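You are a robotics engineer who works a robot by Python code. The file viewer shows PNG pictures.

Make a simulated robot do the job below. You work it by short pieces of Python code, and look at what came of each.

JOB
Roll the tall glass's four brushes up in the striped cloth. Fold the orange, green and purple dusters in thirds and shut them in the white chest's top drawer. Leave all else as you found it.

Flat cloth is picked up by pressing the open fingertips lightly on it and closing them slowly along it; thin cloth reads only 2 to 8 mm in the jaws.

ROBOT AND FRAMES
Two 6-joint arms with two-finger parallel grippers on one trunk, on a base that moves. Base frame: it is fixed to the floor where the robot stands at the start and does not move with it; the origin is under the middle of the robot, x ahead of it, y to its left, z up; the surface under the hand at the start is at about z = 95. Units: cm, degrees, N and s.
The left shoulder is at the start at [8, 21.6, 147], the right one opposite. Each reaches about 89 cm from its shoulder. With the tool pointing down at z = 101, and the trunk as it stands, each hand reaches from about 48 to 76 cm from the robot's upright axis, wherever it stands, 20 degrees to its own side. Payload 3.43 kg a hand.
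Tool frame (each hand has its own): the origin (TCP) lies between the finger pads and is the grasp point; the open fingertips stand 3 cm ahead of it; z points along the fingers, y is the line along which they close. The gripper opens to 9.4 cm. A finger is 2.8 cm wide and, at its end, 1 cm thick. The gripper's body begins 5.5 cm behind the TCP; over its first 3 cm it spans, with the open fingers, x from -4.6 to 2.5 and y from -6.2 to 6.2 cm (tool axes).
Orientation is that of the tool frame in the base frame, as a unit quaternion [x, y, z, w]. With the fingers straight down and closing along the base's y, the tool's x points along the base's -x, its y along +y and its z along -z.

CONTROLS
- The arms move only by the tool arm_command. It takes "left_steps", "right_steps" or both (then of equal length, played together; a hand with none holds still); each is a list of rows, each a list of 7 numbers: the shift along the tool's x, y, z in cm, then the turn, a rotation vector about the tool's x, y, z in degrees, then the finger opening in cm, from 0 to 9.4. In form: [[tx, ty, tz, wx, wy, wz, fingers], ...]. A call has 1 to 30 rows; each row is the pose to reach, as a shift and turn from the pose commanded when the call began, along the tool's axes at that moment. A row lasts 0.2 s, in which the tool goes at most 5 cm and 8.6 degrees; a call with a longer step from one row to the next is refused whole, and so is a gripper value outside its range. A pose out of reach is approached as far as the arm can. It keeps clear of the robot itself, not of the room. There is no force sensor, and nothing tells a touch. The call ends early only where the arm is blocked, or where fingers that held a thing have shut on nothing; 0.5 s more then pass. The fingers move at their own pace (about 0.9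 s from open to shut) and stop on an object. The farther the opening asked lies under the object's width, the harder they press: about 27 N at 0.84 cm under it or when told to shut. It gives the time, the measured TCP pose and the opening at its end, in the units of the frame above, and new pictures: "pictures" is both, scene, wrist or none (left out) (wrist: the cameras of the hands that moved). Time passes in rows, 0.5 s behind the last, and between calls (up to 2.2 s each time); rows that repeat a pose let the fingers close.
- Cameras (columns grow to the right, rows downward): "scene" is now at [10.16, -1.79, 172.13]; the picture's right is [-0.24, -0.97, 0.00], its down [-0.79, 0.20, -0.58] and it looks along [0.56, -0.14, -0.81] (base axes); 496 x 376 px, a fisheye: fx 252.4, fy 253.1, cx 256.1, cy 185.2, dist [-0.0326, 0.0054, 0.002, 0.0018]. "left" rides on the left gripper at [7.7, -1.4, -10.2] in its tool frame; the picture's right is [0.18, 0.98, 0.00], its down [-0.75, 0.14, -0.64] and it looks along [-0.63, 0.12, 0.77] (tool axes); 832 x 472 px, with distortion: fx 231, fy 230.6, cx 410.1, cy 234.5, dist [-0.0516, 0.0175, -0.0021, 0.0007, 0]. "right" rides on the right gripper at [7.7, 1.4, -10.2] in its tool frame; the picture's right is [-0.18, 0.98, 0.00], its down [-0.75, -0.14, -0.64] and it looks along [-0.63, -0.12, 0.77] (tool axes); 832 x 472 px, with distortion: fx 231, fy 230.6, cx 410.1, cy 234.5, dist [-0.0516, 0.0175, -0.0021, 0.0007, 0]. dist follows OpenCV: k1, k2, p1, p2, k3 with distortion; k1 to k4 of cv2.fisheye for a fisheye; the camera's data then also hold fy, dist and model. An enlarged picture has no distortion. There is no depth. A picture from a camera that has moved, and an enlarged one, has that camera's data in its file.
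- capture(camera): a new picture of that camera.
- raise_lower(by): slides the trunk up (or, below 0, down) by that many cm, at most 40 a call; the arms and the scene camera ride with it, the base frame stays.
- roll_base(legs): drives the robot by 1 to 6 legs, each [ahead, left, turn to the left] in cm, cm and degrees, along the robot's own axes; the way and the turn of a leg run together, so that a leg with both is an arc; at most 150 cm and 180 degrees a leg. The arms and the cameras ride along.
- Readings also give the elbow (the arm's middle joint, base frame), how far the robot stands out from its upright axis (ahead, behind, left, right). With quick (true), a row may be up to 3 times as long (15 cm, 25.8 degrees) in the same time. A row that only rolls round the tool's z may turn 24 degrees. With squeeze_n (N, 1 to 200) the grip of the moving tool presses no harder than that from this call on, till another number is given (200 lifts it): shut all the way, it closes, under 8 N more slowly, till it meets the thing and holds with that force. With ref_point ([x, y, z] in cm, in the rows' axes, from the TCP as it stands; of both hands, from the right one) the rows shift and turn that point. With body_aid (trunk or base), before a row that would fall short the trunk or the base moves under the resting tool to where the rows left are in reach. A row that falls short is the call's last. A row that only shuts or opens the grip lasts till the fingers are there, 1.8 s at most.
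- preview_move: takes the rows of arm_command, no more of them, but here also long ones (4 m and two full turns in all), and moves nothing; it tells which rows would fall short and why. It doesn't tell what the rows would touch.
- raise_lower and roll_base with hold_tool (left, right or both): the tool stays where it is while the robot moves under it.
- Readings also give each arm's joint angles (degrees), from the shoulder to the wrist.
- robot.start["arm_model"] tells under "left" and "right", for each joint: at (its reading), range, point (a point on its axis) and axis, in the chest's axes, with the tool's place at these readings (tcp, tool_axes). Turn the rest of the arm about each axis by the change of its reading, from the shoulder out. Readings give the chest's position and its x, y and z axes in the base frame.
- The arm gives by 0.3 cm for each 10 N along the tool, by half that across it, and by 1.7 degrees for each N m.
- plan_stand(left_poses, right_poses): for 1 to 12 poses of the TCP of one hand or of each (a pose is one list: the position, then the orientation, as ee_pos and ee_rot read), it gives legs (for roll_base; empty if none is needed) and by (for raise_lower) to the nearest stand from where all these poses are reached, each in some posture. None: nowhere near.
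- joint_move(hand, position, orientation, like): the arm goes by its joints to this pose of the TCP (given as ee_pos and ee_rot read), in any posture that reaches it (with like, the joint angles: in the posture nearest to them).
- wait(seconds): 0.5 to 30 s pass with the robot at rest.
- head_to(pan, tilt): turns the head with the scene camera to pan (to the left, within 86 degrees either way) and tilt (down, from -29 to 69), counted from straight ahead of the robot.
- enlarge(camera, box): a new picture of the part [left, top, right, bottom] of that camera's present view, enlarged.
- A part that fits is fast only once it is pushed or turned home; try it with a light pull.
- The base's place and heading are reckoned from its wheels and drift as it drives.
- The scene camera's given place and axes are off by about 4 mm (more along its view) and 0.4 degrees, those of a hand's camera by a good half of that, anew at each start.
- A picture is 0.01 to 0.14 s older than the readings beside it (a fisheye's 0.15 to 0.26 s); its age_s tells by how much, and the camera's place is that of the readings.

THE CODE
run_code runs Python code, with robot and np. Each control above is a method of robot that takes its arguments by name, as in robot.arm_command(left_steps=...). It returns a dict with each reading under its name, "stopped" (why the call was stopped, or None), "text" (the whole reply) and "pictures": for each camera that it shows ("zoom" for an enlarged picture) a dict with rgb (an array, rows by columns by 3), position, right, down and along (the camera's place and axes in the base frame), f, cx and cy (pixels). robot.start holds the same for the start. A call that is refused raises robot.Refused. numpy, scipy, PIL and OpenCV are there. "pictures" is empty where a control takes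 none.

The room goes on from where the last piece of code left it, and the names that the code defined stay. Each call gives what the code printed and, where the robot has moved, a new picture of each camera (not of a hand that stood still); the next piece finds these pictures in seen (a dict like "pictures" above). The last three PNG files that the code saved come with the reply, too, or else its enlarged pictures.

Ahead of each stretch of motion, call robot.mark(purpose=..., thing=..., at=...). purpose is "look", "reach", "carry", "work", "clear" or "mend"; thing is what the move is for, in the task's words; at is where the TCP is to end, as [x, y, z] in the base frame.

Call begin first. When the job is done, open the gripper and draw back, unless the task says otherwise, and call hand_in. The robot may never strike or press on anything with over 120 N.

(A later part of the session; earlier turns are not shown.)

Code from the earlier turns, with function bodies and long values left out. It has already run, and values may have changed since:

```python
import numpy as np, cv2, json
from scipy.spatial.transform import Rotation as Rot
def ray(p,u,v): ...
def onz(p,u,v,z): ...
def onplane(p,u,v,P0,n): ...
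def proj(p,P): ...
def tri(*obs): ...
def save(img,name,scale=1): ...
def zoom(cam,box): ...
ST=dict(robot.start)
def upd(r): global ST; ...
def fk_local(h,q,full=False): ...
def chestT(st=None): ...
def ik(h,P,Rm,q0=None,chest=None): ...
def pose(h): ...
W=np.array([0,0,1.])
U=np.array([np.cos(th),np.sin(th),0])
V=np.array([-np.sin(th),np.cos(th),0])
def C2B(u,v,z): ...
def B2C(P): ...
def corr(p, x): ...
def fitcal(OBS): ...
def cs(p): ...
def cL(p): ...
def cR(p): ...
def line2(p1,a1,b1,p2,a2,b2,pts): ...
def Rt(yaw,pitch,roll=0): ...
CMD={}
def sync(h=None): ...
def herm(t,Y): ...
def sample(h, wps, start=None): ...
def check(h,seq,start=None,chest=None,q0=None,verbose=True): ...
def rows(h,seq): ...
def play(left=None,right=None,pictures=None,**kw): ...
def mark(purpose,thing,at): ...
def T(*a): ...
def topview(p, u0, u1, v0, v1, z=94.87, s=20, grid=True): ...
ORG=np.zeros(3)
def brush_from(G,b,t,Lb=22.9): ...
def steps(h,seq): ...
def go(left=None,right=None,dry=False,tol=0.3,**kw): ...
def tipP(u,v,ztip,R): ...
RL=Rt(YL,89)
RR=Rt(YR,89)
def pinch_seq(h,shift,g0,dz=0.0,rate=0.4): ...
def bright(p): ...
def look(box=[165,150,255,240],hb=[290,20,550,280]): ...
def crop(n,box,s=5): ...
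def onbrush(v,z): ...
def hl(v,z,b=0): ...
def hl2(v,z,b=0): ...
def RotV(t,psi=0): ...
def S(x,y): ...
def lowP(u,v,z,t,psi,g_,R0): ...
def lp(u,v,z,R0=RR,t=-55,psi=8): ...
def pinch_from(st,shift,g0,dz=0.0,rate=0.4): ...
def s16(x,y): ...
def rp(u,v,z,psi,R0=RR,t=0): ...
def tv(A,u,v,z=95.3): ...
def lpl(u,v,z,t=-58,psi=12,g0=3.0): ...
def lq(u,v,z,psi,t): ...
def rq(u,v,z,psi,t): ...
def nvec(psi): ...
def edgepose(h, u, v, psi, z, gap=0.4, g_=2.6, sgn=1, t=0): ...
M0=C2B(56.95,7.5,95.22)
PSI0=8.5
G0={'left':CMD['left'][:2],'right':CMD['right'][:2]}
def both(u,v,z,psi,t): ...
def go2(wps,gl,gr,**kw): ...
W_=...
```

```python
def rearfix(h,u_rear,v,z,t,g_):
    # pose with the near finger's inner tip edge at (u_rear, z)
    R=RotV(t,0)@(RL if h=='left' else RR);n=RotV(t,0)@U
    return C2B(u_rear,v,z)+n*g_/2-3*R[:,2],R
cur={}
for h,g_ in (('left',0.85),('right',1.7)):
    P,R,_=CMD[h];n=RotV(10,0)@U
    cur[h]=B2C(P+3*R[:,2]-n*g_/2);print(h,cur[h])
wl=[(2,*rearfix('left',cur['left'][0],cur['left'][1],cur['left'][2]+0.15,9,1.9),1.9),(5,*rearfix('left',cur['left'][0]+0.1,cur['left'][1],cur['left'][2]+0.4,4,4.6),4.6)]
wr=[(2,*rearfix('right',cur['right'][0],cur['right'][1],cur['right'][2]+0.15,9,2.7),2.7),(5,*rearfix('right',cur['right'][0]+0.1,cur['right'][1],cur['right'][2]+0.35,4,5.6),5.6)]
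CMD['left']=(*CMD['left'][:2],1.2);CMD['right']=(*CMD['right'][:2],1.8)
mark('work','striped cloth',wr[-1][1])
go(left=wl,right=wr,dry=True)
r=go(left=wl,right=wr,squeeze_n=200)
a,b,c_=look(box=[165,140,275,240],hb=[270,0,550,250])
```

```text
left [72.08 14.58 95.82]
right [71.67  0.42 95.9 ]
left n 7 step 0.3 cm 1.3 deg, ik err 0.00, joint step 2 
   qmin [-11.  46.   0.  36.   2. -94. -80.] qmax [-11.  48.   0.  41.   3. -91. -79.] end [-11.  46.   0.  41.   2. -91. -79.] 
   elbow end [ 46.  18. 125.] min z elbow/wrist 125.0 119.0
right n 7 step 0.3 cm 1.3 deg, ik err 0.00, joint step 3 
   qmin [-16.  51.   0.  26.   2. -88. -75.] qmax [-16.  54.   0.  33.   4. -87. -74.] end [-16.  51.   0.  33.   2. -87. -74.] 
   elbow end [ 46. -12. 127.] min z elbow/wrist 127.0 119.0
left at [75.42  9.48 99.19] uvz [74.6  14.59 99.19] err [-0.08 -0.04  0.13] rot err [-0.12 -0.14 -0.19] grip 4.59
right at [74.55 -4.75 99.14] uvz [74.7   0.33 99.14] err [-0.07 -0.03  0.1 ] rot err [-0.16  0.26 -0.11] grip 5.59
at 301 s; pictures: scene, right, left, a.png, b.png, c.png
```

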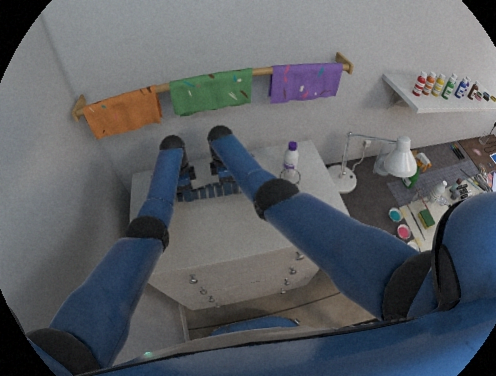

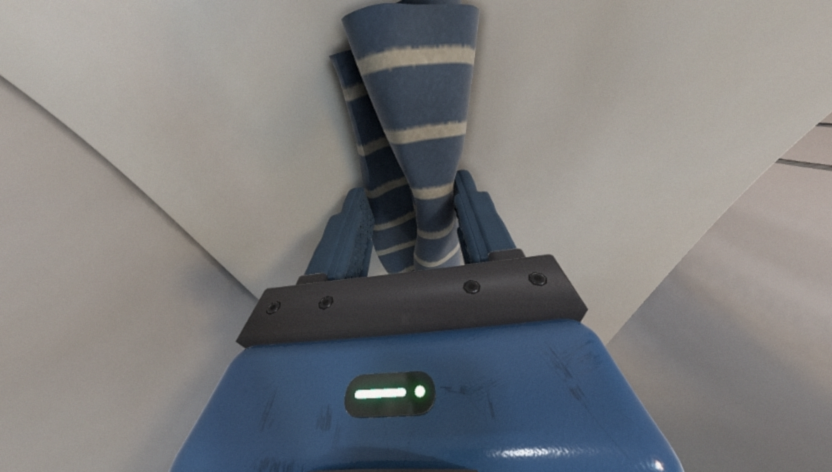

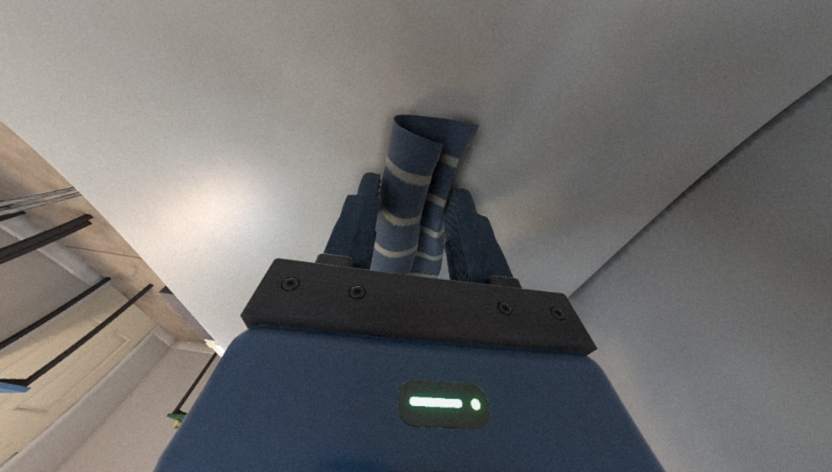

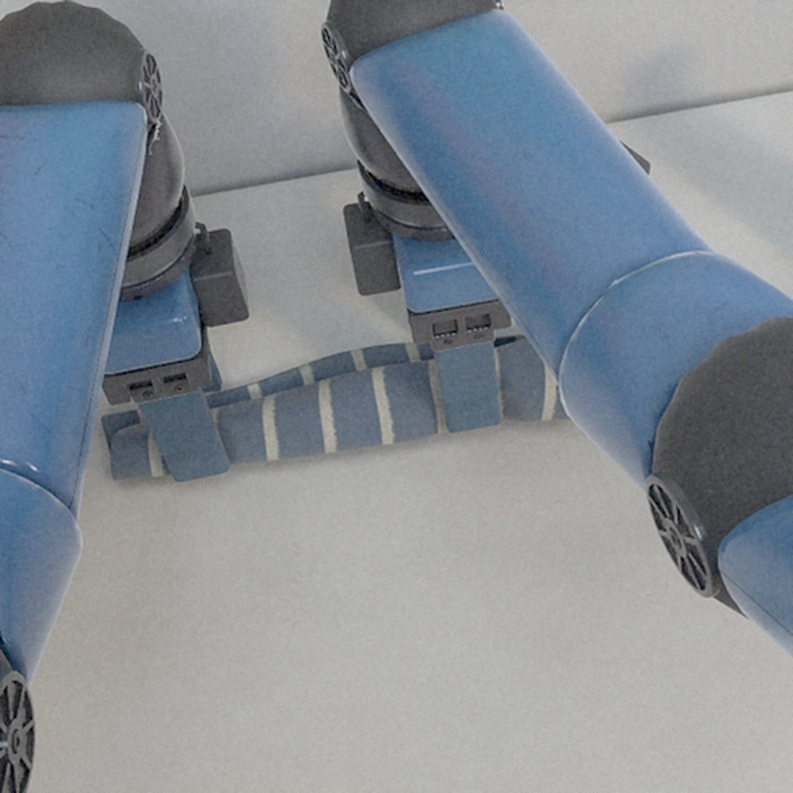

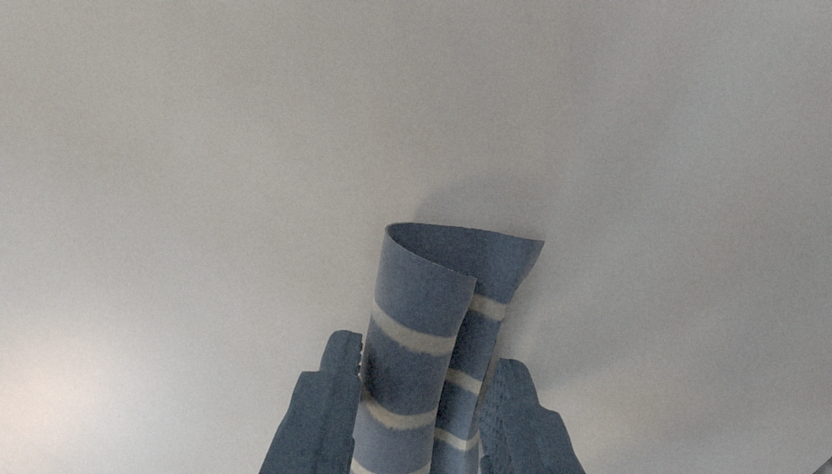

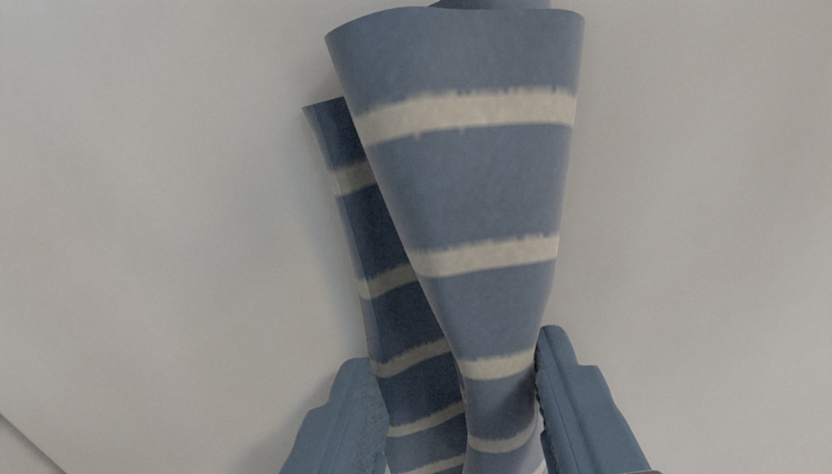

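```python
def nudge(h,g_,zs,dus=(0.9,2.0,3.1)):
    u0,v0,_=cur[h]
    return [(3,*rearfix(h,u0+0.1+du,v0,z,t,g_),g_) for du,z,t in zip(dus,zs,(1,-2,-5))]
wl=nudge('left',4.6,(96.4,96.55,96.6));wr=nudge('right',5.6,(96.65,96.95,97.05))
mark('work','striped cloth',wr[-1][1])
r=go(left=wl,right=wr)
a,b,c_=look(box=[165,140,275,240],hb=[270,0,550,250])
```

```text
left at [78.05  9.29 99.84] uvz [77.24 14.58 99.84] err [-0.07 -0.05  0.05] rot err [-0.11  0.1  -0.28] grip 4.59
right at [ 77.16  -4.91 100.32] uvz [ 77.32   0.35 100.32] err [-0.08 -0.01  0.04] rot err [ 0.06 -0.08 -0.04] grip 5.59
at 304 s; pictures: scene, right, left, a.png, b.png, c.png
```

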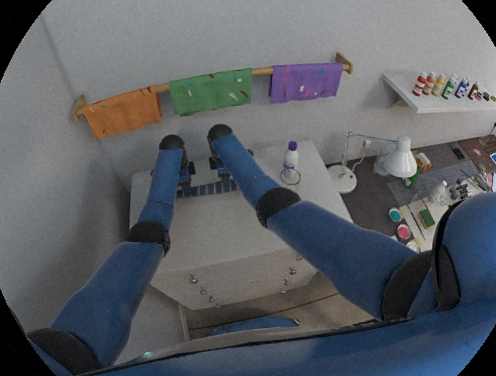

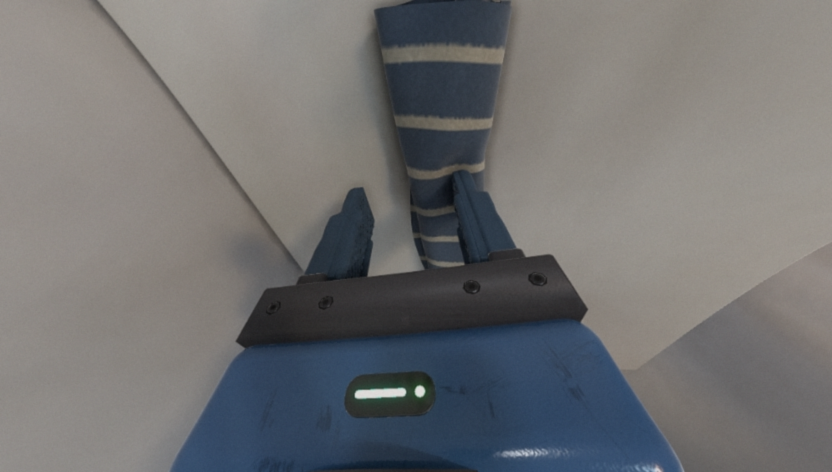

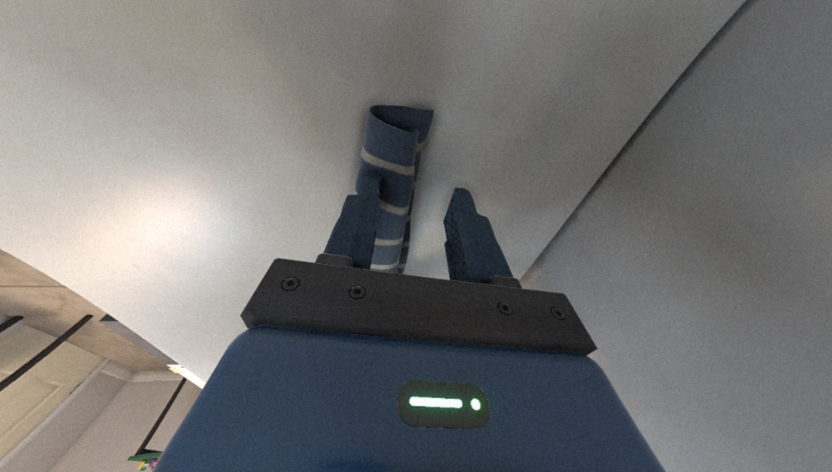

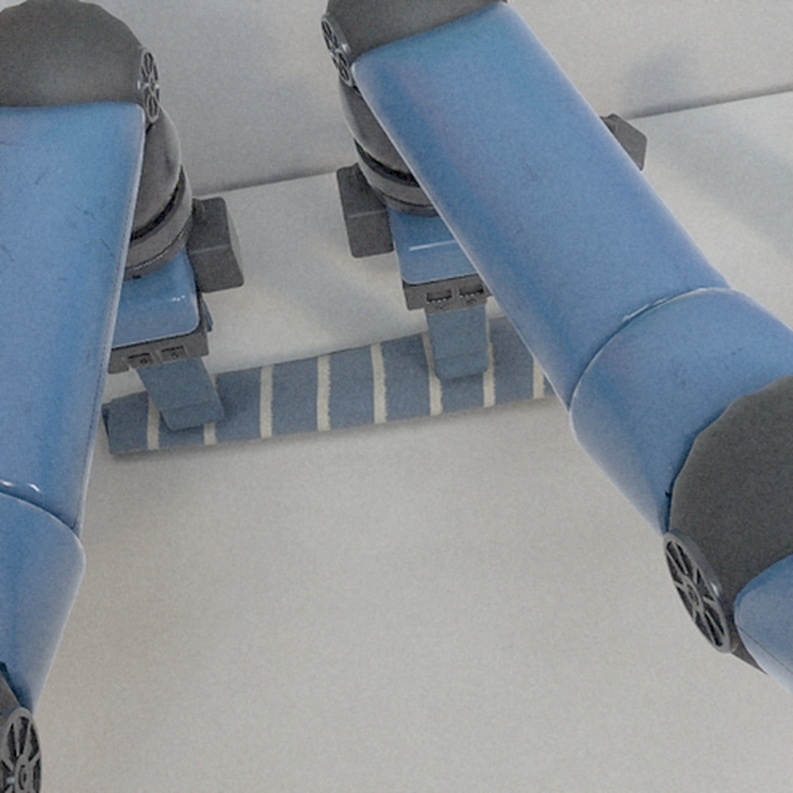

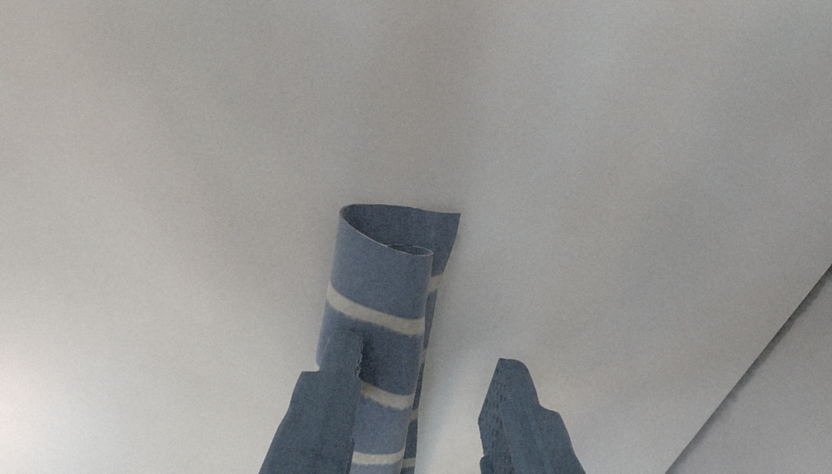

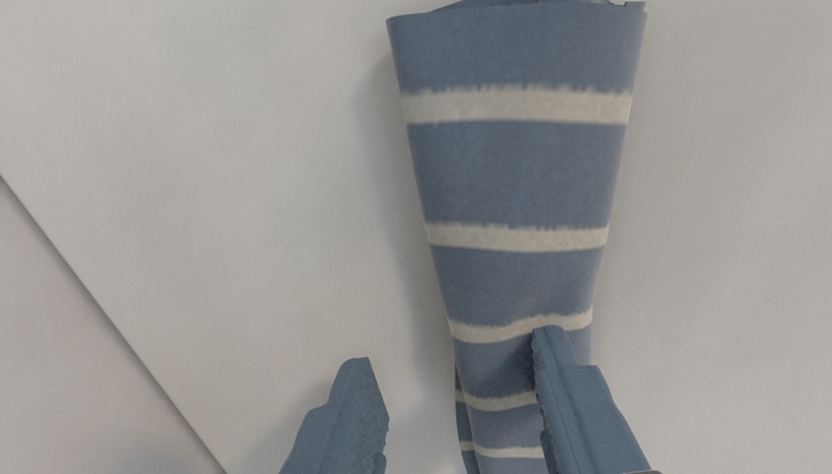

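```python
wl=[(4,*rearfix('left',cur['left'][0]+5.0,cur['left'][1],96.55,-9,4.6),4.6)];wr=[(4,*rearfix('right',cur['right'][0]+5.0,cur['right'][1],97.0,-9,5.6),5.6)]
mark('work','striped cloth',wr[-1][1])
r=go(left=wl,right=wr)
a,b,c_=look(box=[165,140,275,240],hb=[270,0,550,250])
```

```text
left at [79.6   9.2  99.94] uvz [78.79 14.59 99.94] err [-0.09 -0.03  0.07] rot err [-0.07 -0.2  -0.17] grip 4.59
right at [ 78.69  -5.   100.5 ] uvz [ 78.85   0.36 100.5 ] err [-0.12  0.    0.1 ] rot err [0.04 0.02 0.  ] grip 5.59
at 305 s; pictures: scene, right, left, a.png, b.png, c.png
```

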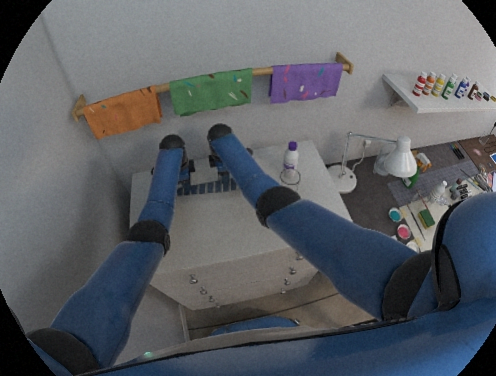

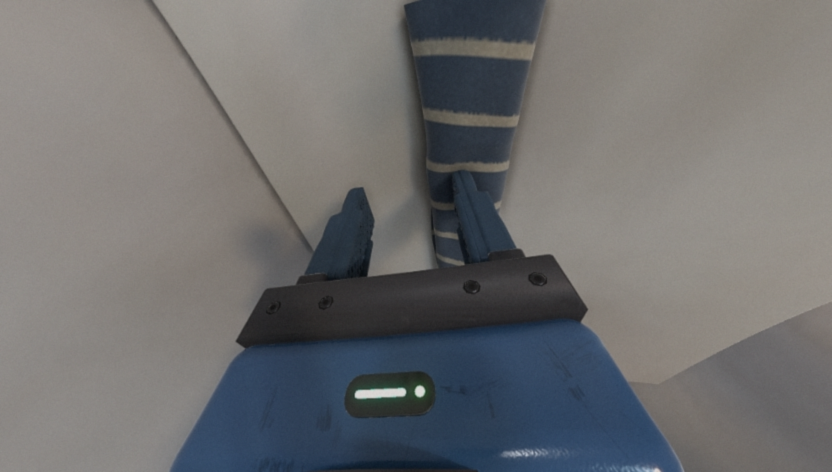

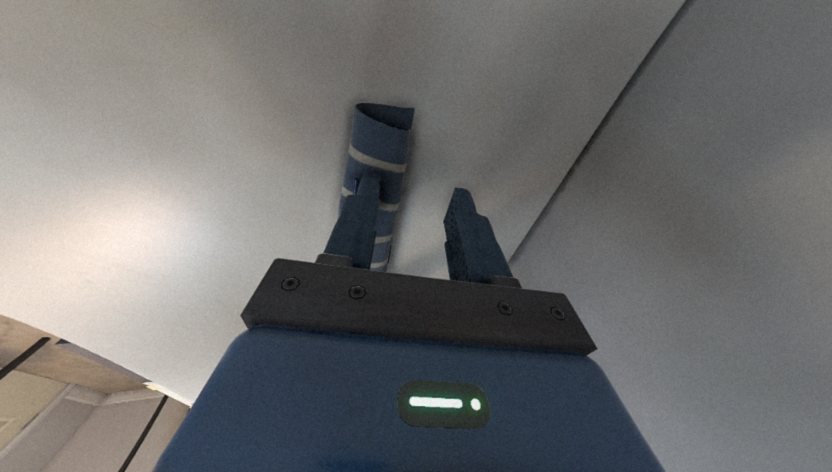

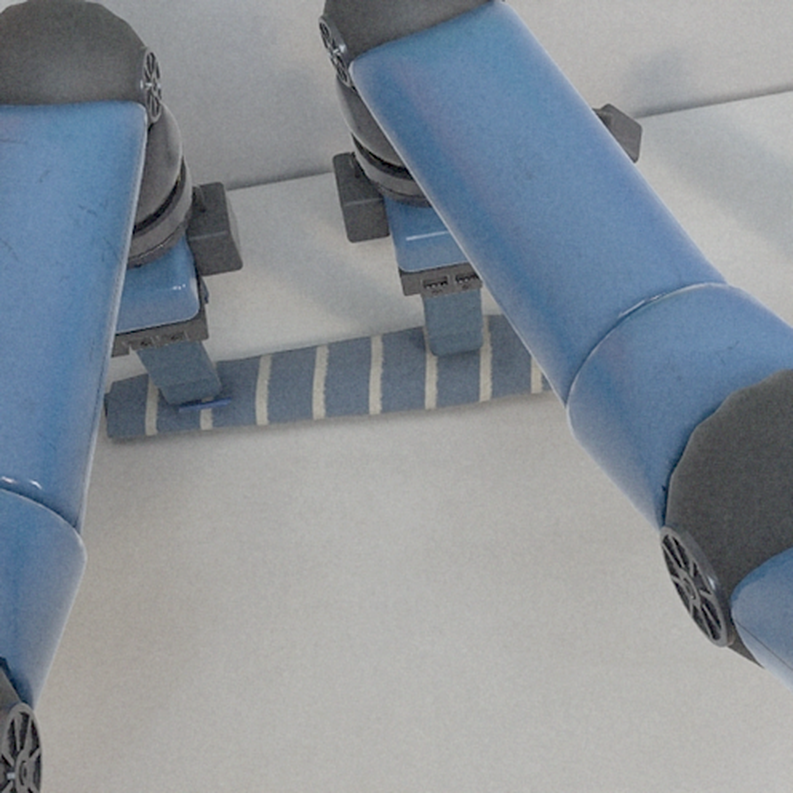

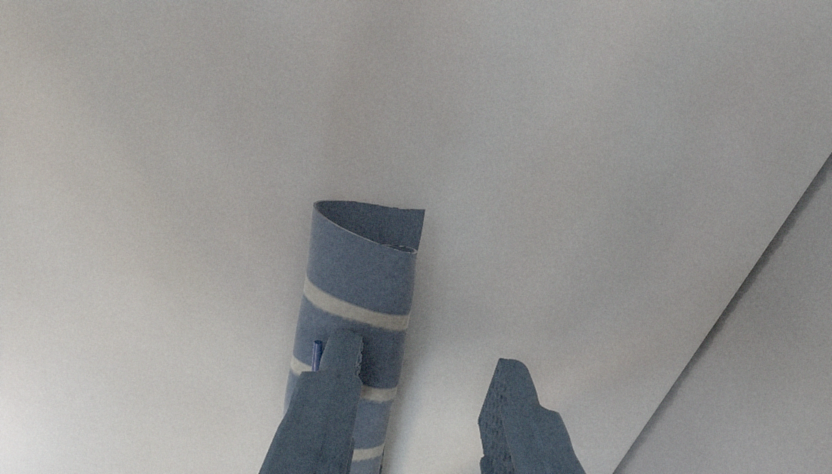

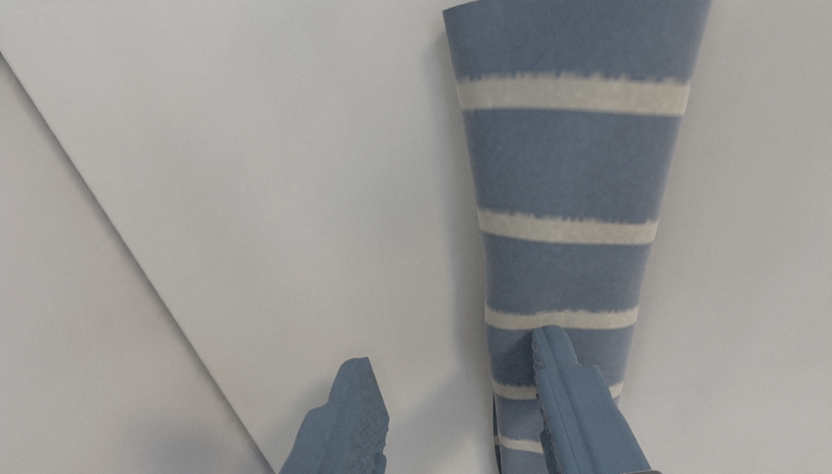

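```python
wl=[(2,*rearfix('left',cur['left'][0]+4.8,cur['left'][1],98.6,-10,4.6),4.6),(4,*lq(73,14.6,104,0,-22),4.6)]
wr=[(2,*rearfix('right',cur['right'][0]+4.8,cur['right'][1],99.0,-10,5.6),5.6),(4,*rq(73,-1.5,104,0,-22),4.6)]
mark('clear','striped cloth',wr[-1][1])
r=go(left=wl,right=wr)
a,b,c_=look(box=[170,160,260,215],hb=[340,40,580,260])
```

```text
left at [ 72.61   9.66 106.83] uvz [ 71.78  14.58 106.83] err [-0.1  -0.07  0.05] rot err [-0.03  0.1  -0.13] grip 4.59
right at [ 71.54  -6.44 106.81] uvz [ 71.81  -1.56 106.81] err [-0.06 -0.    0.03] rot err [-0.08 -0.32 -0.03] grip 4.55
at 307 s; pictures: scene, right, left, a.png, b.png, c.png
```

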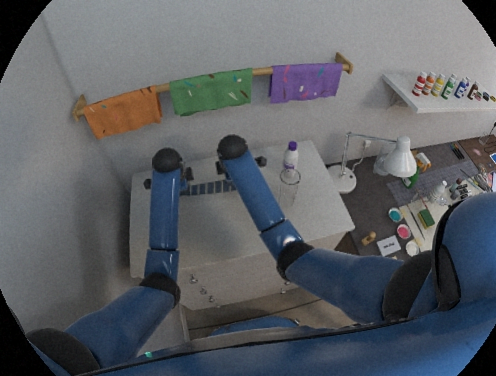

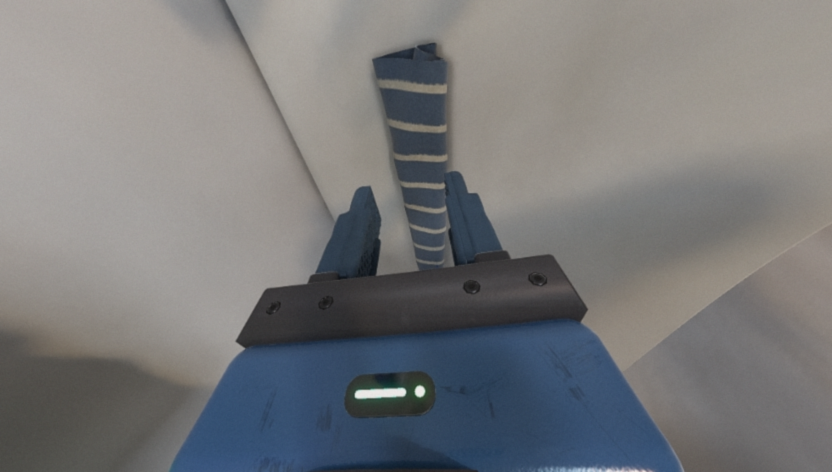

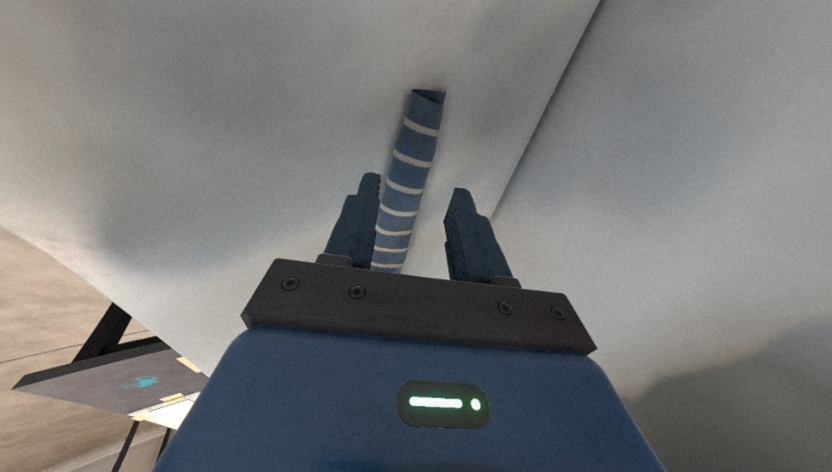

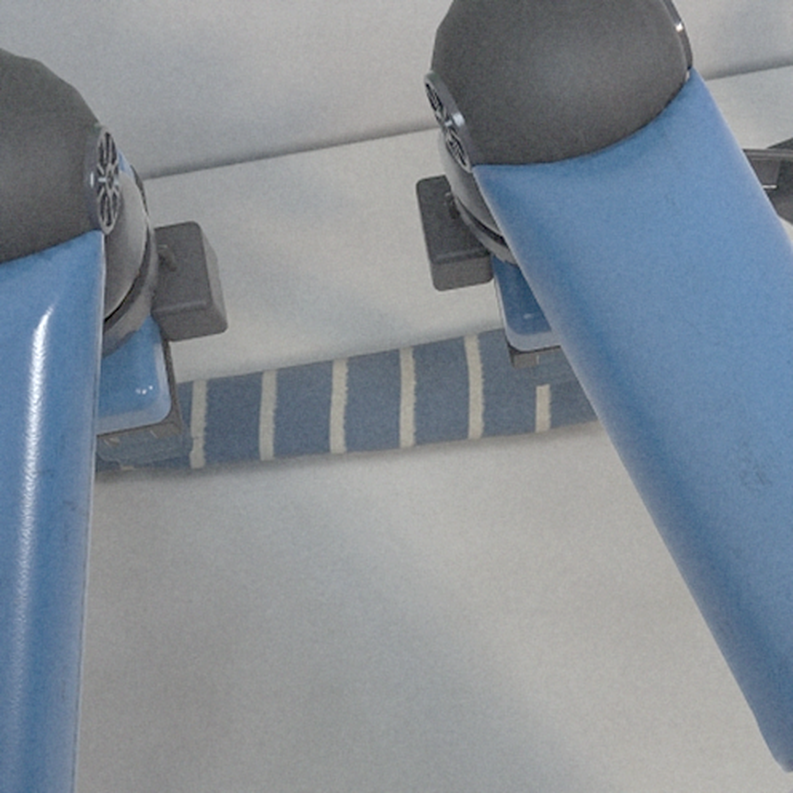

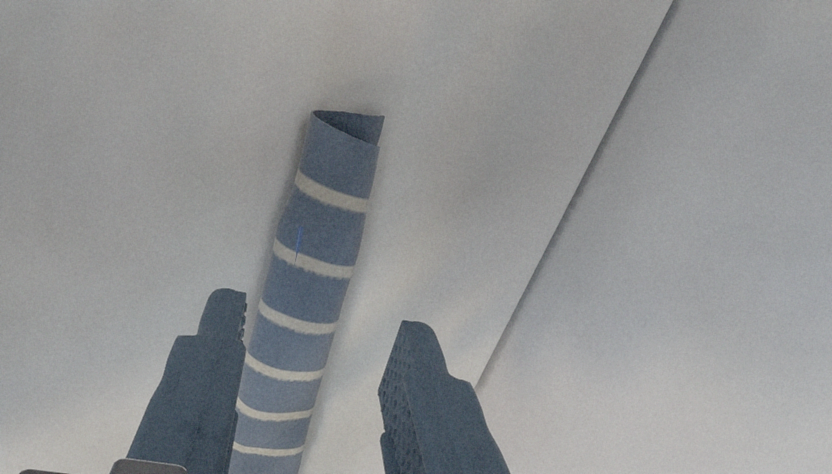

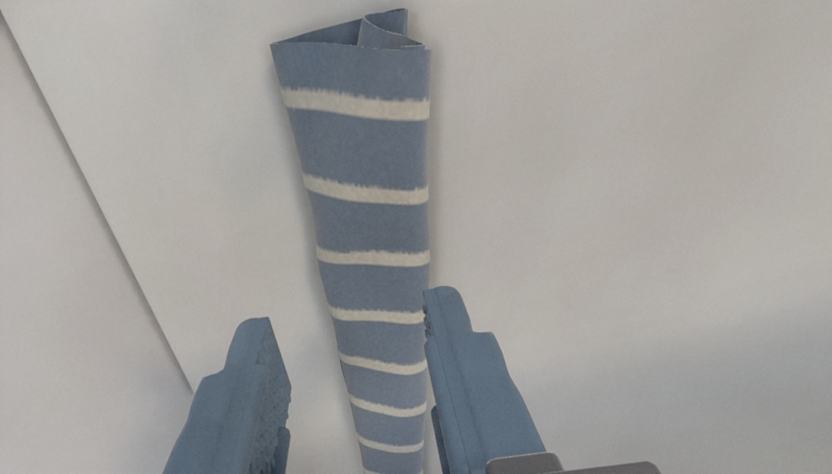

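```python
def frontview(p,u,v0,v1,z0,z1,s=12):
    H=int((z1-z0)*s);Wd=int((v1-v0)*s)
    zz,vv=np.meshgrid(z1-(np.arange(H)+.5)/s,v1-(np.arange(Wd)+.5)/s,indexing='ij')
    P=u*U+vv[...,None]*V+zz[...,None]*W+ORG
    Pc=P.reshape(-1,3)-p['position'];C=np.stack([Pc@p['right'],Pc@p['down'],Pc@p['along']],1)
    px=proj(p,P.reshape(-1,3)) if 'dist' in p else C[:,:2]/C[:,2:]*p['f']+[p['cx'],p['cy']]
    px[C[:,2]<=0]=-10
    px=px.reshape(H,Wd,2).astype(np.float32)
    im=cv2.remap(p['rgb'],px[...,0],px[...,1],cv2.INTER_CUBIC)
    im=np.clip((im/255.)**0.75*280,0,255).astype(np.uint8)
    for z in range(int(np.ceil(z0/5))*5,int(z1)+1,5):
        y=int((z1-z)*s);cv2.putText(im,str(z),(2,y+4),0,.45,(255,255,0),1)
        for v in range(int(np.ceil(v0/5))*5,int(v1)+1,5): cv2.drawMarker(im,(int((v1-v)*s),y),(255,255,0),cv2.MARKER_CROSS,7,1)
    for v in range(int(np.ceil(v0/5))*5,int(v1)+1,5): cv2.putText(im,str(v),(int((v1-v)*s)-8,H-4),0,.45,(255,255,0),1)
    return im
zo=zoom('scene',[68,70,178,150]);zg=zoom('scene',[160,50,270,130]);zp=zoom('scene',[255,45,365,125])
ims=[frontview(cs(zo),82.8,9,45,118,142,24),frontview(cs(zg),82.8,-17,19,118,142,24),frontview(cs(zp),82.8,-47,-11,118,142,24)]
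for im,n in zip(ims,'abc'): save(im,n+'.png')
```

```text
at 307 s; pictures: a.png, b.png, c.png
```

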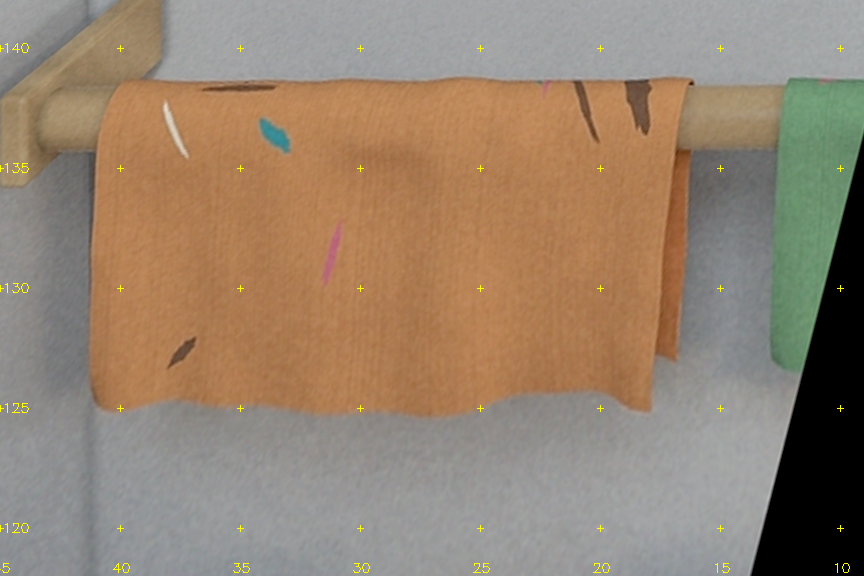

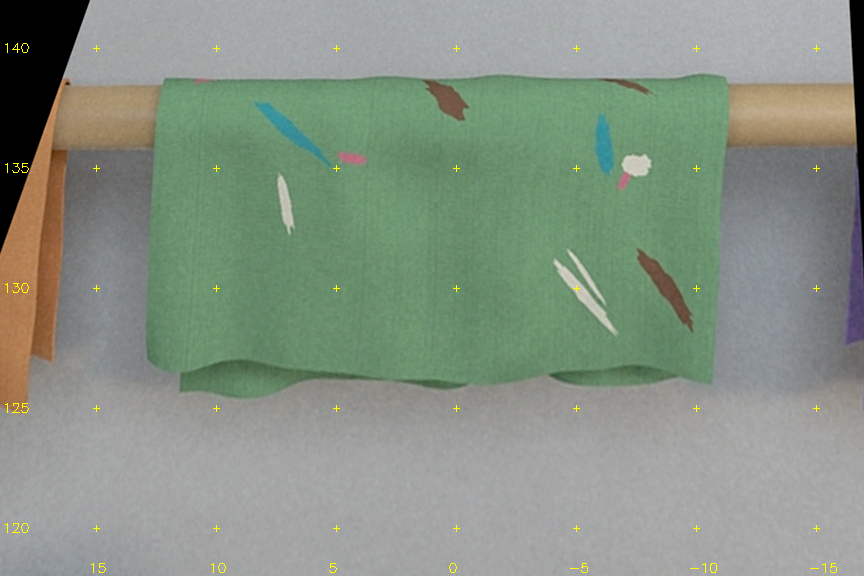

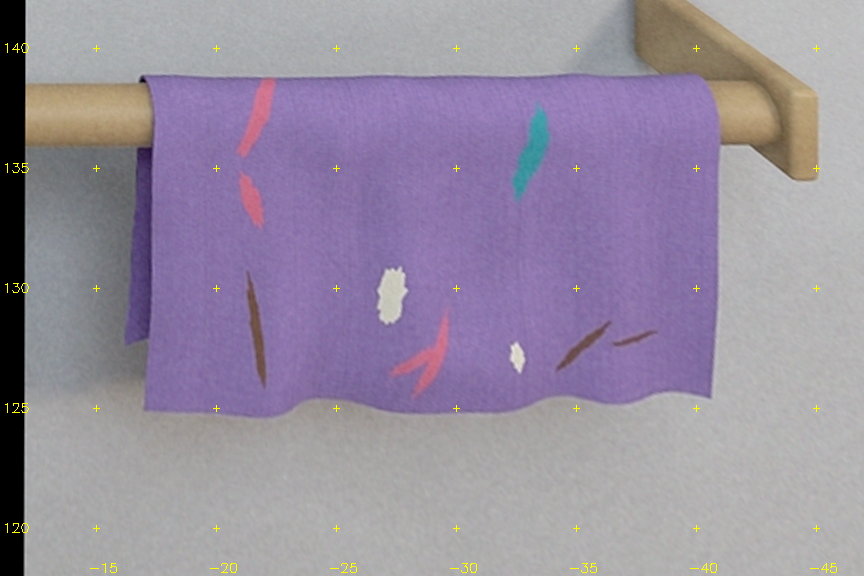

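```python
def stand(u,v,hd=0,z=147.):
    a=np.radians(-3.9+hd);return C2B(u+0.3,v,z),np.array([[np.cos(a),-np.sin(a),0],[np.sin(a),np.cos(a),0],[0,0,1]])
print(B2C(np.array(ST['chest position'])))
def hq(h,u,v,z,t,beta=0,psi=0):
    # fingertip centre at (u,v,z); t<0: wrist toward the robot; beta>0: fingers lean to point to the left
    R=RotV(t,psi)@Rot.from_rotvec(U*np.radians(beta)).as_matrix()@(RL if h=='left' else RR)
    return tipP(u,v,z,R),R
print(hq('left',0,0,0,0,20)[1][:,2])
SEEDS=[[-15,30,0,70,0,-90,-72],[-15,20,0,80,-60,30,-20],[-15,20,0,80,0,40,-80],[-15,20,0,80,60,30,-140],[-25,-10,0,120,-10,-80,-60]]
def best(h,PR_,ch):
    o=[ik(h,*PR_,q0=s,chest=ch) for s in SEEDS];o.sort(key=lambda x:(round(x[1],1)))
    return o[0]
def test(ch,name,poses):
    out=[]
    for h,p_ in poses:
        q,e=best(h,p_,ch);out.append('%s e%.1f %s'%(h[0],e,q[[0,1,3,4,5,6]].round().astype(int).tolist()))
    print('  ',name,' | '.join(out))
for st_ in ((0,8,0,147),(0,8,0,139),(3,8,0,142)):
    ch=stand(*st_);print(st_)
    test(ch,'orange',[('left',hq('left',83.3,38,125.5,-125,24)),('right',hq('right',83.3,21,125.5,-125,24))])
    test(ch,'green ',[('left',hq('left',83.3,10,127,-125,0)),('right',hq('right',83.3,-8,127,-125,0))])
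    test(ch,'near  ',[('left',hq('left',50,19,95.2,0)),('right',hq('right',50,1,95.2,0))])
    test(ch,'near up',[('left',hq('left',50,19,105,-20)),('right',hq('right',50,1,105,-20))])
    test(ch,'mid t10',[('left',hq('left',60,19,96,10)),('right',hq('right',60,1,96,10))])
    test(ch,'far   ',[('left',hq('left',68,19,95.1,0)),('right',hq('right',68,1,95.1,0))])
    test(ch,'drawer',[('left',hq('left',36,19,77,0)),('right',hq('right',36,1,77,0))])
    test(ch,'over  ',[('left',hq('left',41,19,106,-25)),('right',hq('right',41,1,106,-25))])
```

```text
[  9.05   4.83 146.98]
[ 0.02  0.32 -0.95]
(0, 8, 0, 147)
   orange l e0.0 [-1, 41, 39, -148, -50, 68] | r e2.1 [-23, 56, 12, -7, 49, -99]
   green  l e0.0 [-19, 48, 27, 18, 53, -112] | r e0.0 [-5, 37, 47, 5, 41, -97]
   near   l e0.0 [-14, 13, 95, 1, -108, -76] | r e0.0 [-19, 14, 93, 1, -107, -71]
   near up l e0.0 [-17, 6, 120, -5, -107, -76] | r e0.0 [-23, 8, 118, -7, -107, -71]
   mid t10 l e0.0 [-10, 37, 58, 3, -104, -79] | r e0.0 [-14, 39, 54, 4, -102, -75]
   far    l e0.0 [-10, 48, 36, 1, -84, -80] | r e0.0 [-13, 51, 30, 1, -81, -77]
   drawer l e0.0 [-20, -7, 85, 1, -78, -70] | r e0.0 [-27, -5, 83, 1, -78, -63]
   over   l e0.0 [-24, -10, 138, -9, -104, -70] | r e0.0 [-32, -7, 135, -12, -106, -64]
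(0, 8, 0, 139)
   orange l e0.0 [-1, 38, 59, -137, -36, 53] | r e0.0 [-23, 54, 29, -9, 39, -96]
   green  l e0.0 [-19, 42, 53, -154, -34, 57] | r e0.0 [-5, 36, 64, 8, 25, -100]
   near   l e2.1 [-14, 14, 106, 1, -115, -76] | r e1.8 [-19, 16, 103, 1, -115, -71]
   near up l e1.8 [-17, 11, 128, -6, -115, -77] | r e1.7 [-23, 13, 126, -8, -115, -72]
   mid t10 l e1.1 [-10, 38, 68, 3, -115, -78] | r e0.4 [-14, 40, 66, 4, -115, -74]
   far    l e0.0 [-10, 46, 54, 1, -100, -80] | r e0.0 [-13, 48, 50, 1, -98, -77]
   drawer l e0.0 [-20, -10, 102, 1, -92, -70] | r e0.0 [-27, -7, 100, 1, -92, -63]
   over   l e1.7 [-24, -3, 146, -10, -115, -73] | r e1.9 [-32, -1, 143, -14, -115, -68]
(3, 8, 0, 142)
   orange l e0.0 [-1, 32, 64, -138, -37, 53] | r e0.0 [-24, 46, 40, -8, 36, -97]
   green  l e0.0 [-20, 36, 59, -153, -35, 56] | r e0.0 [-6, 30, 69, 8, 27, -100]
   near   l e0.9 [-15, 9, 108, 1, -115, -75] | r e0.7 [-20, 11, 105, 1, -115, -69]
   near up l e0.6 [-18, 5, 130, -6, -115, -75] | r e0.6 [-25, 8, 128, -8, -115, -70]
   mid t10 l e0.8 [-11, 32, 75, 3, -115, -78] | r e0.2 [-15, 34, 72, 4, -115, -74]
   far    l e0.0 [-10, 39, 62, 1, -101, -80] | r e0.0 [-14, 41, 58, 1, -99, -76]
   drawer l e0.0 [-22, -13, 100, 1, -87, -68] | r e0.0 [-30, -11, 98, 1, -87, -60]
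   over   l e0.2 [-27, -8, 147, -11, -115, -70] | r e0.5 [-36, -6, 144, -15, -115, -64]
at 307 s; pictures: none, as the robot has not moved
```

```python
def knobpose(v,du,p,gam,back=0):
    # pads on the knob's rim; du: how far the drawer is out
    R=Rot.from_rotvec(U*np.radians(gam)).as_matrix()@Rt(-3.9,p)
    return C2B(46.0-du,v,83.1)-(1.65+back)*R[:,2],R
for st_ in ((0.5,10,0,147),(1.5,10,0,146),(0.5,10,0,144.5)):
    ch=stand(*st_);print(st_)
    test(ch,'orange',[('left',hq('left',83.3,38,125.5,-122,24)),('right',hq('right',83.3,21,125.5,-122,24))])
    test(ch,'green ',[('left',hq('left',83.3,10,127,-122,-14)),('right',hq('right',83.3,-8,127,-122,3))])
    test(ch,'near  ',[('left',hq('left',50,21,95.2,0)),('right',hq('right',50,3,95.2,0))])
    test(ch,'mid t10',[('left',hq('left',60,21,96,10)),('right',hq('right',60,3,96,10))])
    test(ch,'far   ',[('left',hq('left',68,21,95.1,0)),('right',hq('right',68,3,95.1,0))])
    for du in (0,11,22):
        o=[]
        for h,v,gam in (('left',19.8,-42),('right',-20.65,-29)):
            q,e=ik(h,*knobpose(v,du,55,gam),q0=[0,-20,0,100,0,-40,0],chest=ch)
            el=ch[0]+fk_local(h,q,True)[2]@ch[1].T
            o.append('%s e%.1f %s elbow %s wrist %s'%(h[0],e,q[[0,1,3,4,5,6]].round(),B2C(el[3]).round(),B2C(el[5]).round()))
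        print('   knob',du,' | '.join(o))
```

```text
(0.5, 10, 0, 147)
   orange l e0.0 [-3, 37, 48, -142, -44, 59] | r e0.6 [-22, 56, 12, -8, 50, -96]
   green  l e0.0 [-16, 40, 45, -3, 36, -96] | r e0.0 [-2, 33, 56, -4, 33, -88]
   near   l e0.0 [-14, 12, 96, 1, -108, -76] | r e0.0 [-19, 14, 94, 1, -107, -71]
   mid t10 l e0.0 [-10, 36, 59, 3, -105, -79] | r e0.0 [-14, 38, 56, 4, -103, -75]
   far    l e0.0 [-10, 46, 40, 1, -86, -80] | r e0.0 [-13, 49, 34, 1, -83, -77]
   knob 0 l e0.0 [  1. -12.  82.  56. -42. -21.] elbow [  5.  32. 111.] wrist [33. 32. 97.] | r e0.0 [  1. -14.  89. -36. -42.  10.] elbow [  4. -11. 111.] wrist [ 33. -12.  99.]
   knob 11 l e0.0 [  2. -28.  93.  61. -40. -28.] elbow [ -5.  31. 113.] wrist [22. 32. 97.] | r e0.0 [  1. -30.  99. -40. -37.  15.] elbow [ -6. -11. 114.] wrist [ 22. -12.  99.]
   knob 22 l e0.0 [  8. -42.  98.  70. -42. -45.] elbow [-13.  28. 118.] wrist [11. 32. 97.] | r e0.0 [  7. -44. 103. -48. -26.  22.] elbow [-14.  -9. 119.] wrist [ 11. -12.  99.]
(1.5, 10, 0, 146)
   orange l e0.0 [-3, 34, 55, -139, -41, 55] | r e0.0 [-22, 49, 27, -9, 43, -95]
   green  l e0.0 [-16, 37, 52, -3, 32, -96] | r e0.0 [-2, 31, 62, -5, 29, -87]
   near   l e0.0 [-14, 11, 100, 1, -110, -75] | r e0.0 [-19, 13, 97, 1, -109, -70]
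   mid t10 l e0.0 [-11, 34, 65, 3, -108, -79] | r e0.0 [-15, 36, 62, 4, -107, -75]
   far    l e0.0 [-10, 43, 48, 1, -91, -80] | r e0.0 [-14, 45, 44, 1, -88, -76]
   knob 0 l e0.0 [  1. -15.  86.  54. -43. -19.] elbow [  4.  31. 110.] wrist [33. 32. 97.] | r e0.0 [  1. -16.  92. -35. -43.   9.] elbow [  3. -11. 110.] wrist [ 33. -12.  99.]
   knob 11 l e0.0 [  2. -30.  96.  60. -41. -26.] elbow [ -5.  31. 113.] wrist [22. 32. 97.] | r e0.0 [  1. -32. 102. -39. -38.  14.] elbow [ -6. -11. 113.] wrist [ 22. -12.  99.]
   knob 22 l e0.0 [ 14. -44. 100.  68. -46. -46.] elbow [-12.  26. 117.] wrist [11. 32. 97.] | r e0.0 [ 11. -47. 106. -44. -24.  15.] elbow [-14.  -7. 118.] wrist [ 11. -12.  99.]
(0.5, 10, 0, 144.5)
   orange l e0.0 [-3, 36, 54, -138, -40, 54] | r e0.0 [-22, 52, 25, -9, 42, -95]
   green  l e0.0 [-16, 39, 51, -3, 31, -96] | r e0.0 [-2, 33, 61, -5, 28, -87]
   near   l e0.0 [-14, 13, 100, 1, -112, -76] | r e0.0 [-19, 15, 97, 1, -111, -71]
   mid t10 l e0.0 [-10, 36, 64, 3, -109, -79] | r e0.0 [-14, 38, 61, 4, -108, -75]
   far    l e0.0 [-10, 45, 46, 1, -91, -80] | r e0.0 [-13, 47, 42, 1, -89, -77]
   knob 0 l e0.0 [  1. -14.  89.  52. -45. -15.] elbow [  4.  31. 108.] wrist [33. 32. 97.] | r e0.0 [  1. -15.  94. -33. -45.   7.] elbow [  3. -11. 109.] wrist [ 33. -12.  99.]
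   knob 11 l e0.0 [  2. -30.  99.  57. -42. -22.] elbow [ -6.  31. 111.] wrist [22. 32. 97.] | r e0.0 [  1. -32. 105. -37. -40.  11.] elbow [ -7. -11. 112.] wrist [ 22. -12.  99.]
   knob 22 l e0.0 [  8. -45. 104.  67. -43. -40.] elbow [-14.  28. 116.] wrist [11. 32. 97.] | r e0.0 [  7. -47. 109. -43. -29.  16.] elbow [-15.  -9. 117.] wrist [ 11. -12.  99.]
at 307 s; pictures: none, as the robot has not moved
```

```python
mark('reach','top drawer',pose('right')[0]-8.2*U+5.2*V)
r=upd(robot.roll_base(legs=[[-8.2,5.2,-0.2]]));sync()
print(r['stopped'],ST['robot x, y, heading'],B2C(np.array(ST['chest position'])),B2C(pose('left')[0]),B2C(pose('right')[0]))
s1=zoom('scene',[175,225,345,345]);save(bright(s1),'a.png',1.6)
save(frontview(cs(s1),45.9,-30,30,55,96,14),'b.png')
s2=zoom('scene',[130,130,380,290]);save(topview(cs(s2),42,95,-45,45,s=10),'c.png')
```

```text
None [1.54, 10.11, -4.0] [  0.65  10.11 146.99] [ 63.5   19.63 107.02] [ 63.49   3.48 106.99]
at 309 s; pictures: scene, right, left, a.png, b.png, c.png
```

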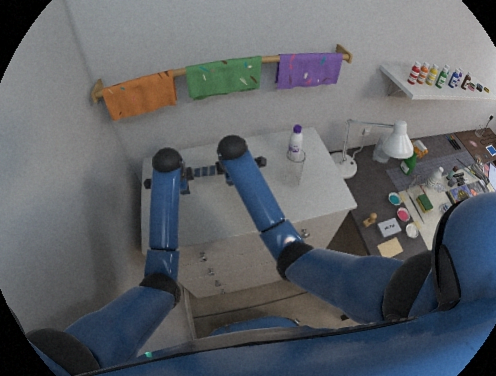

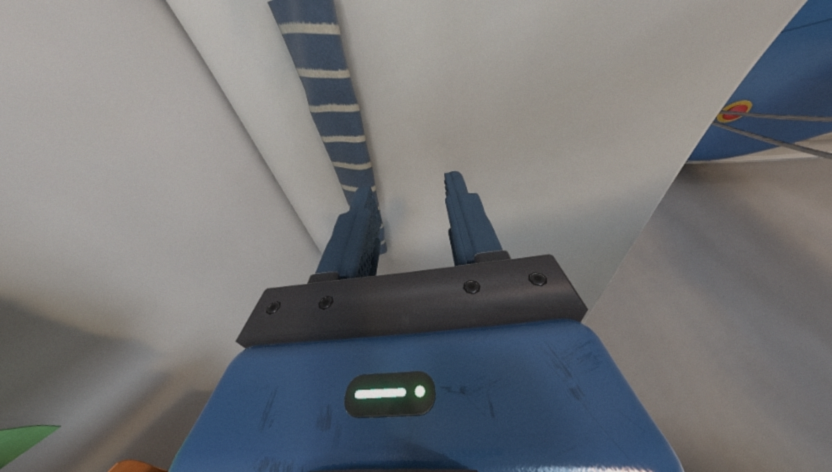

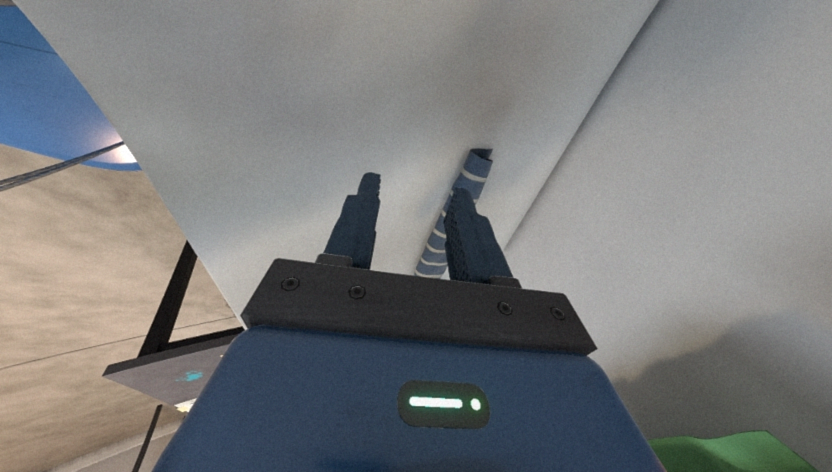

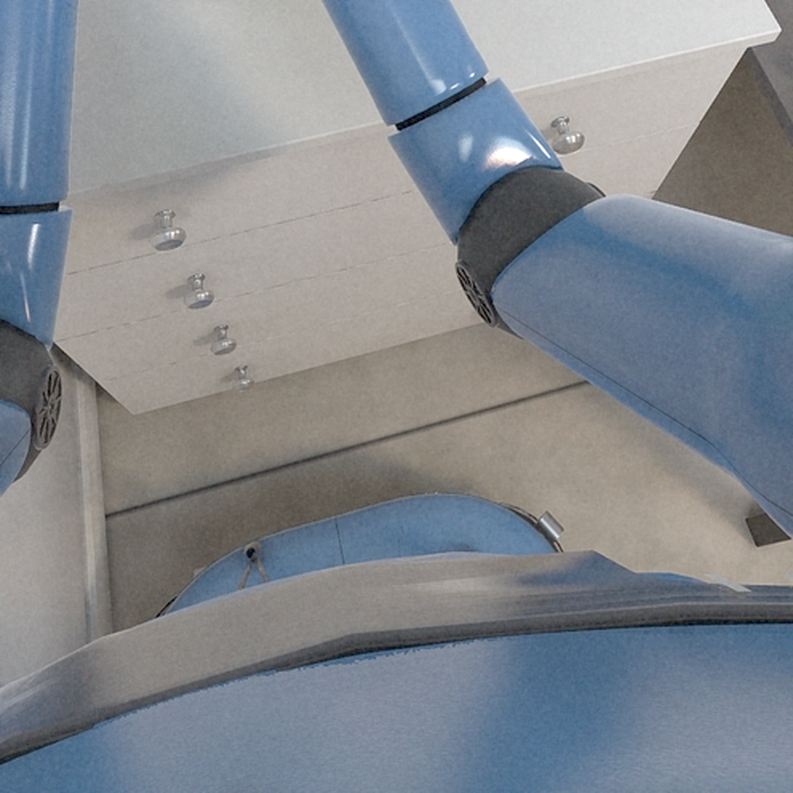

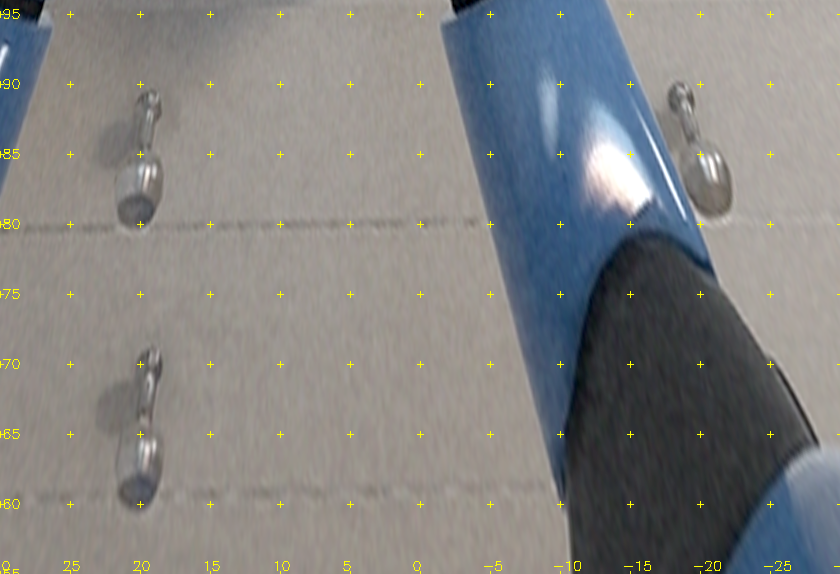

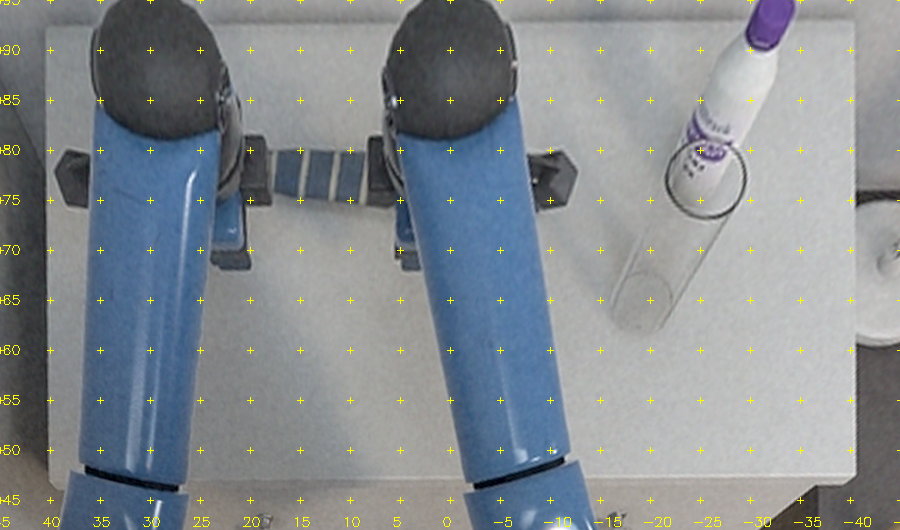

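```python
from scipy.spatial.transform import Slerp
def slerp(Ra,Rb,s): return Slerp([0,1],Rot.from_matrix(np.array([Ra,Rb])))([s]).as_matrix()[0]
GAM=-31;KV=-20.6
Pk,Rk=knobpose(KV,0,55,GAM,back=5.0);R0_=CMD['right'][1]
wr=[(4,C2B(52,-2,106),slerp(R0_,Rk,0.3),5.0),(5,C2B(41.5,-12,99),slerp(R0_,Rk,0.75),5.6),(4,Pk,Rk,5.6)]
go(right=wr,dry=True)
def prev(h,wps):
    s=sample(h,wps);r_=robot.preview_move(**{h+'_steps':rows(h,s[:30])});return r_['text']
print(prev('right',wr+[(2,*knobpose(KV,0,55,GAM),5.6),(10,*knobpose(KV,22,55,GAM),5.6)]))
mark('reach','top drawer',Pk)
r=go(right=wr)
k1=zoom('right',[330,110,490,250]);save(bright(k1),'a.png')
```

```text
right n 13 step 4.2 cm 7.8 deg, ik err 0.00, joint step 9 
   qmin [-19. -23.   0.  93. -39. -94. -72.] qmax [ -6.  23.   0. 126.  -6. -50.  14.] end [ -6. -20.   0.  99. -39. -50.  14.] 
   elbow end [ -1. -12. 112.] min z elbow/wrist 111.0 102.0
every row is in reach
right at [ 41.05 -20.71  87.7 ] uvz [ 42.36 -17.87  87.7 ] err [ 0.17 -0.09 -0.07] rot err [0.2  0.23 0.36] grip 5.62
at 312 s; pictures: scene, right, left, a.png
```

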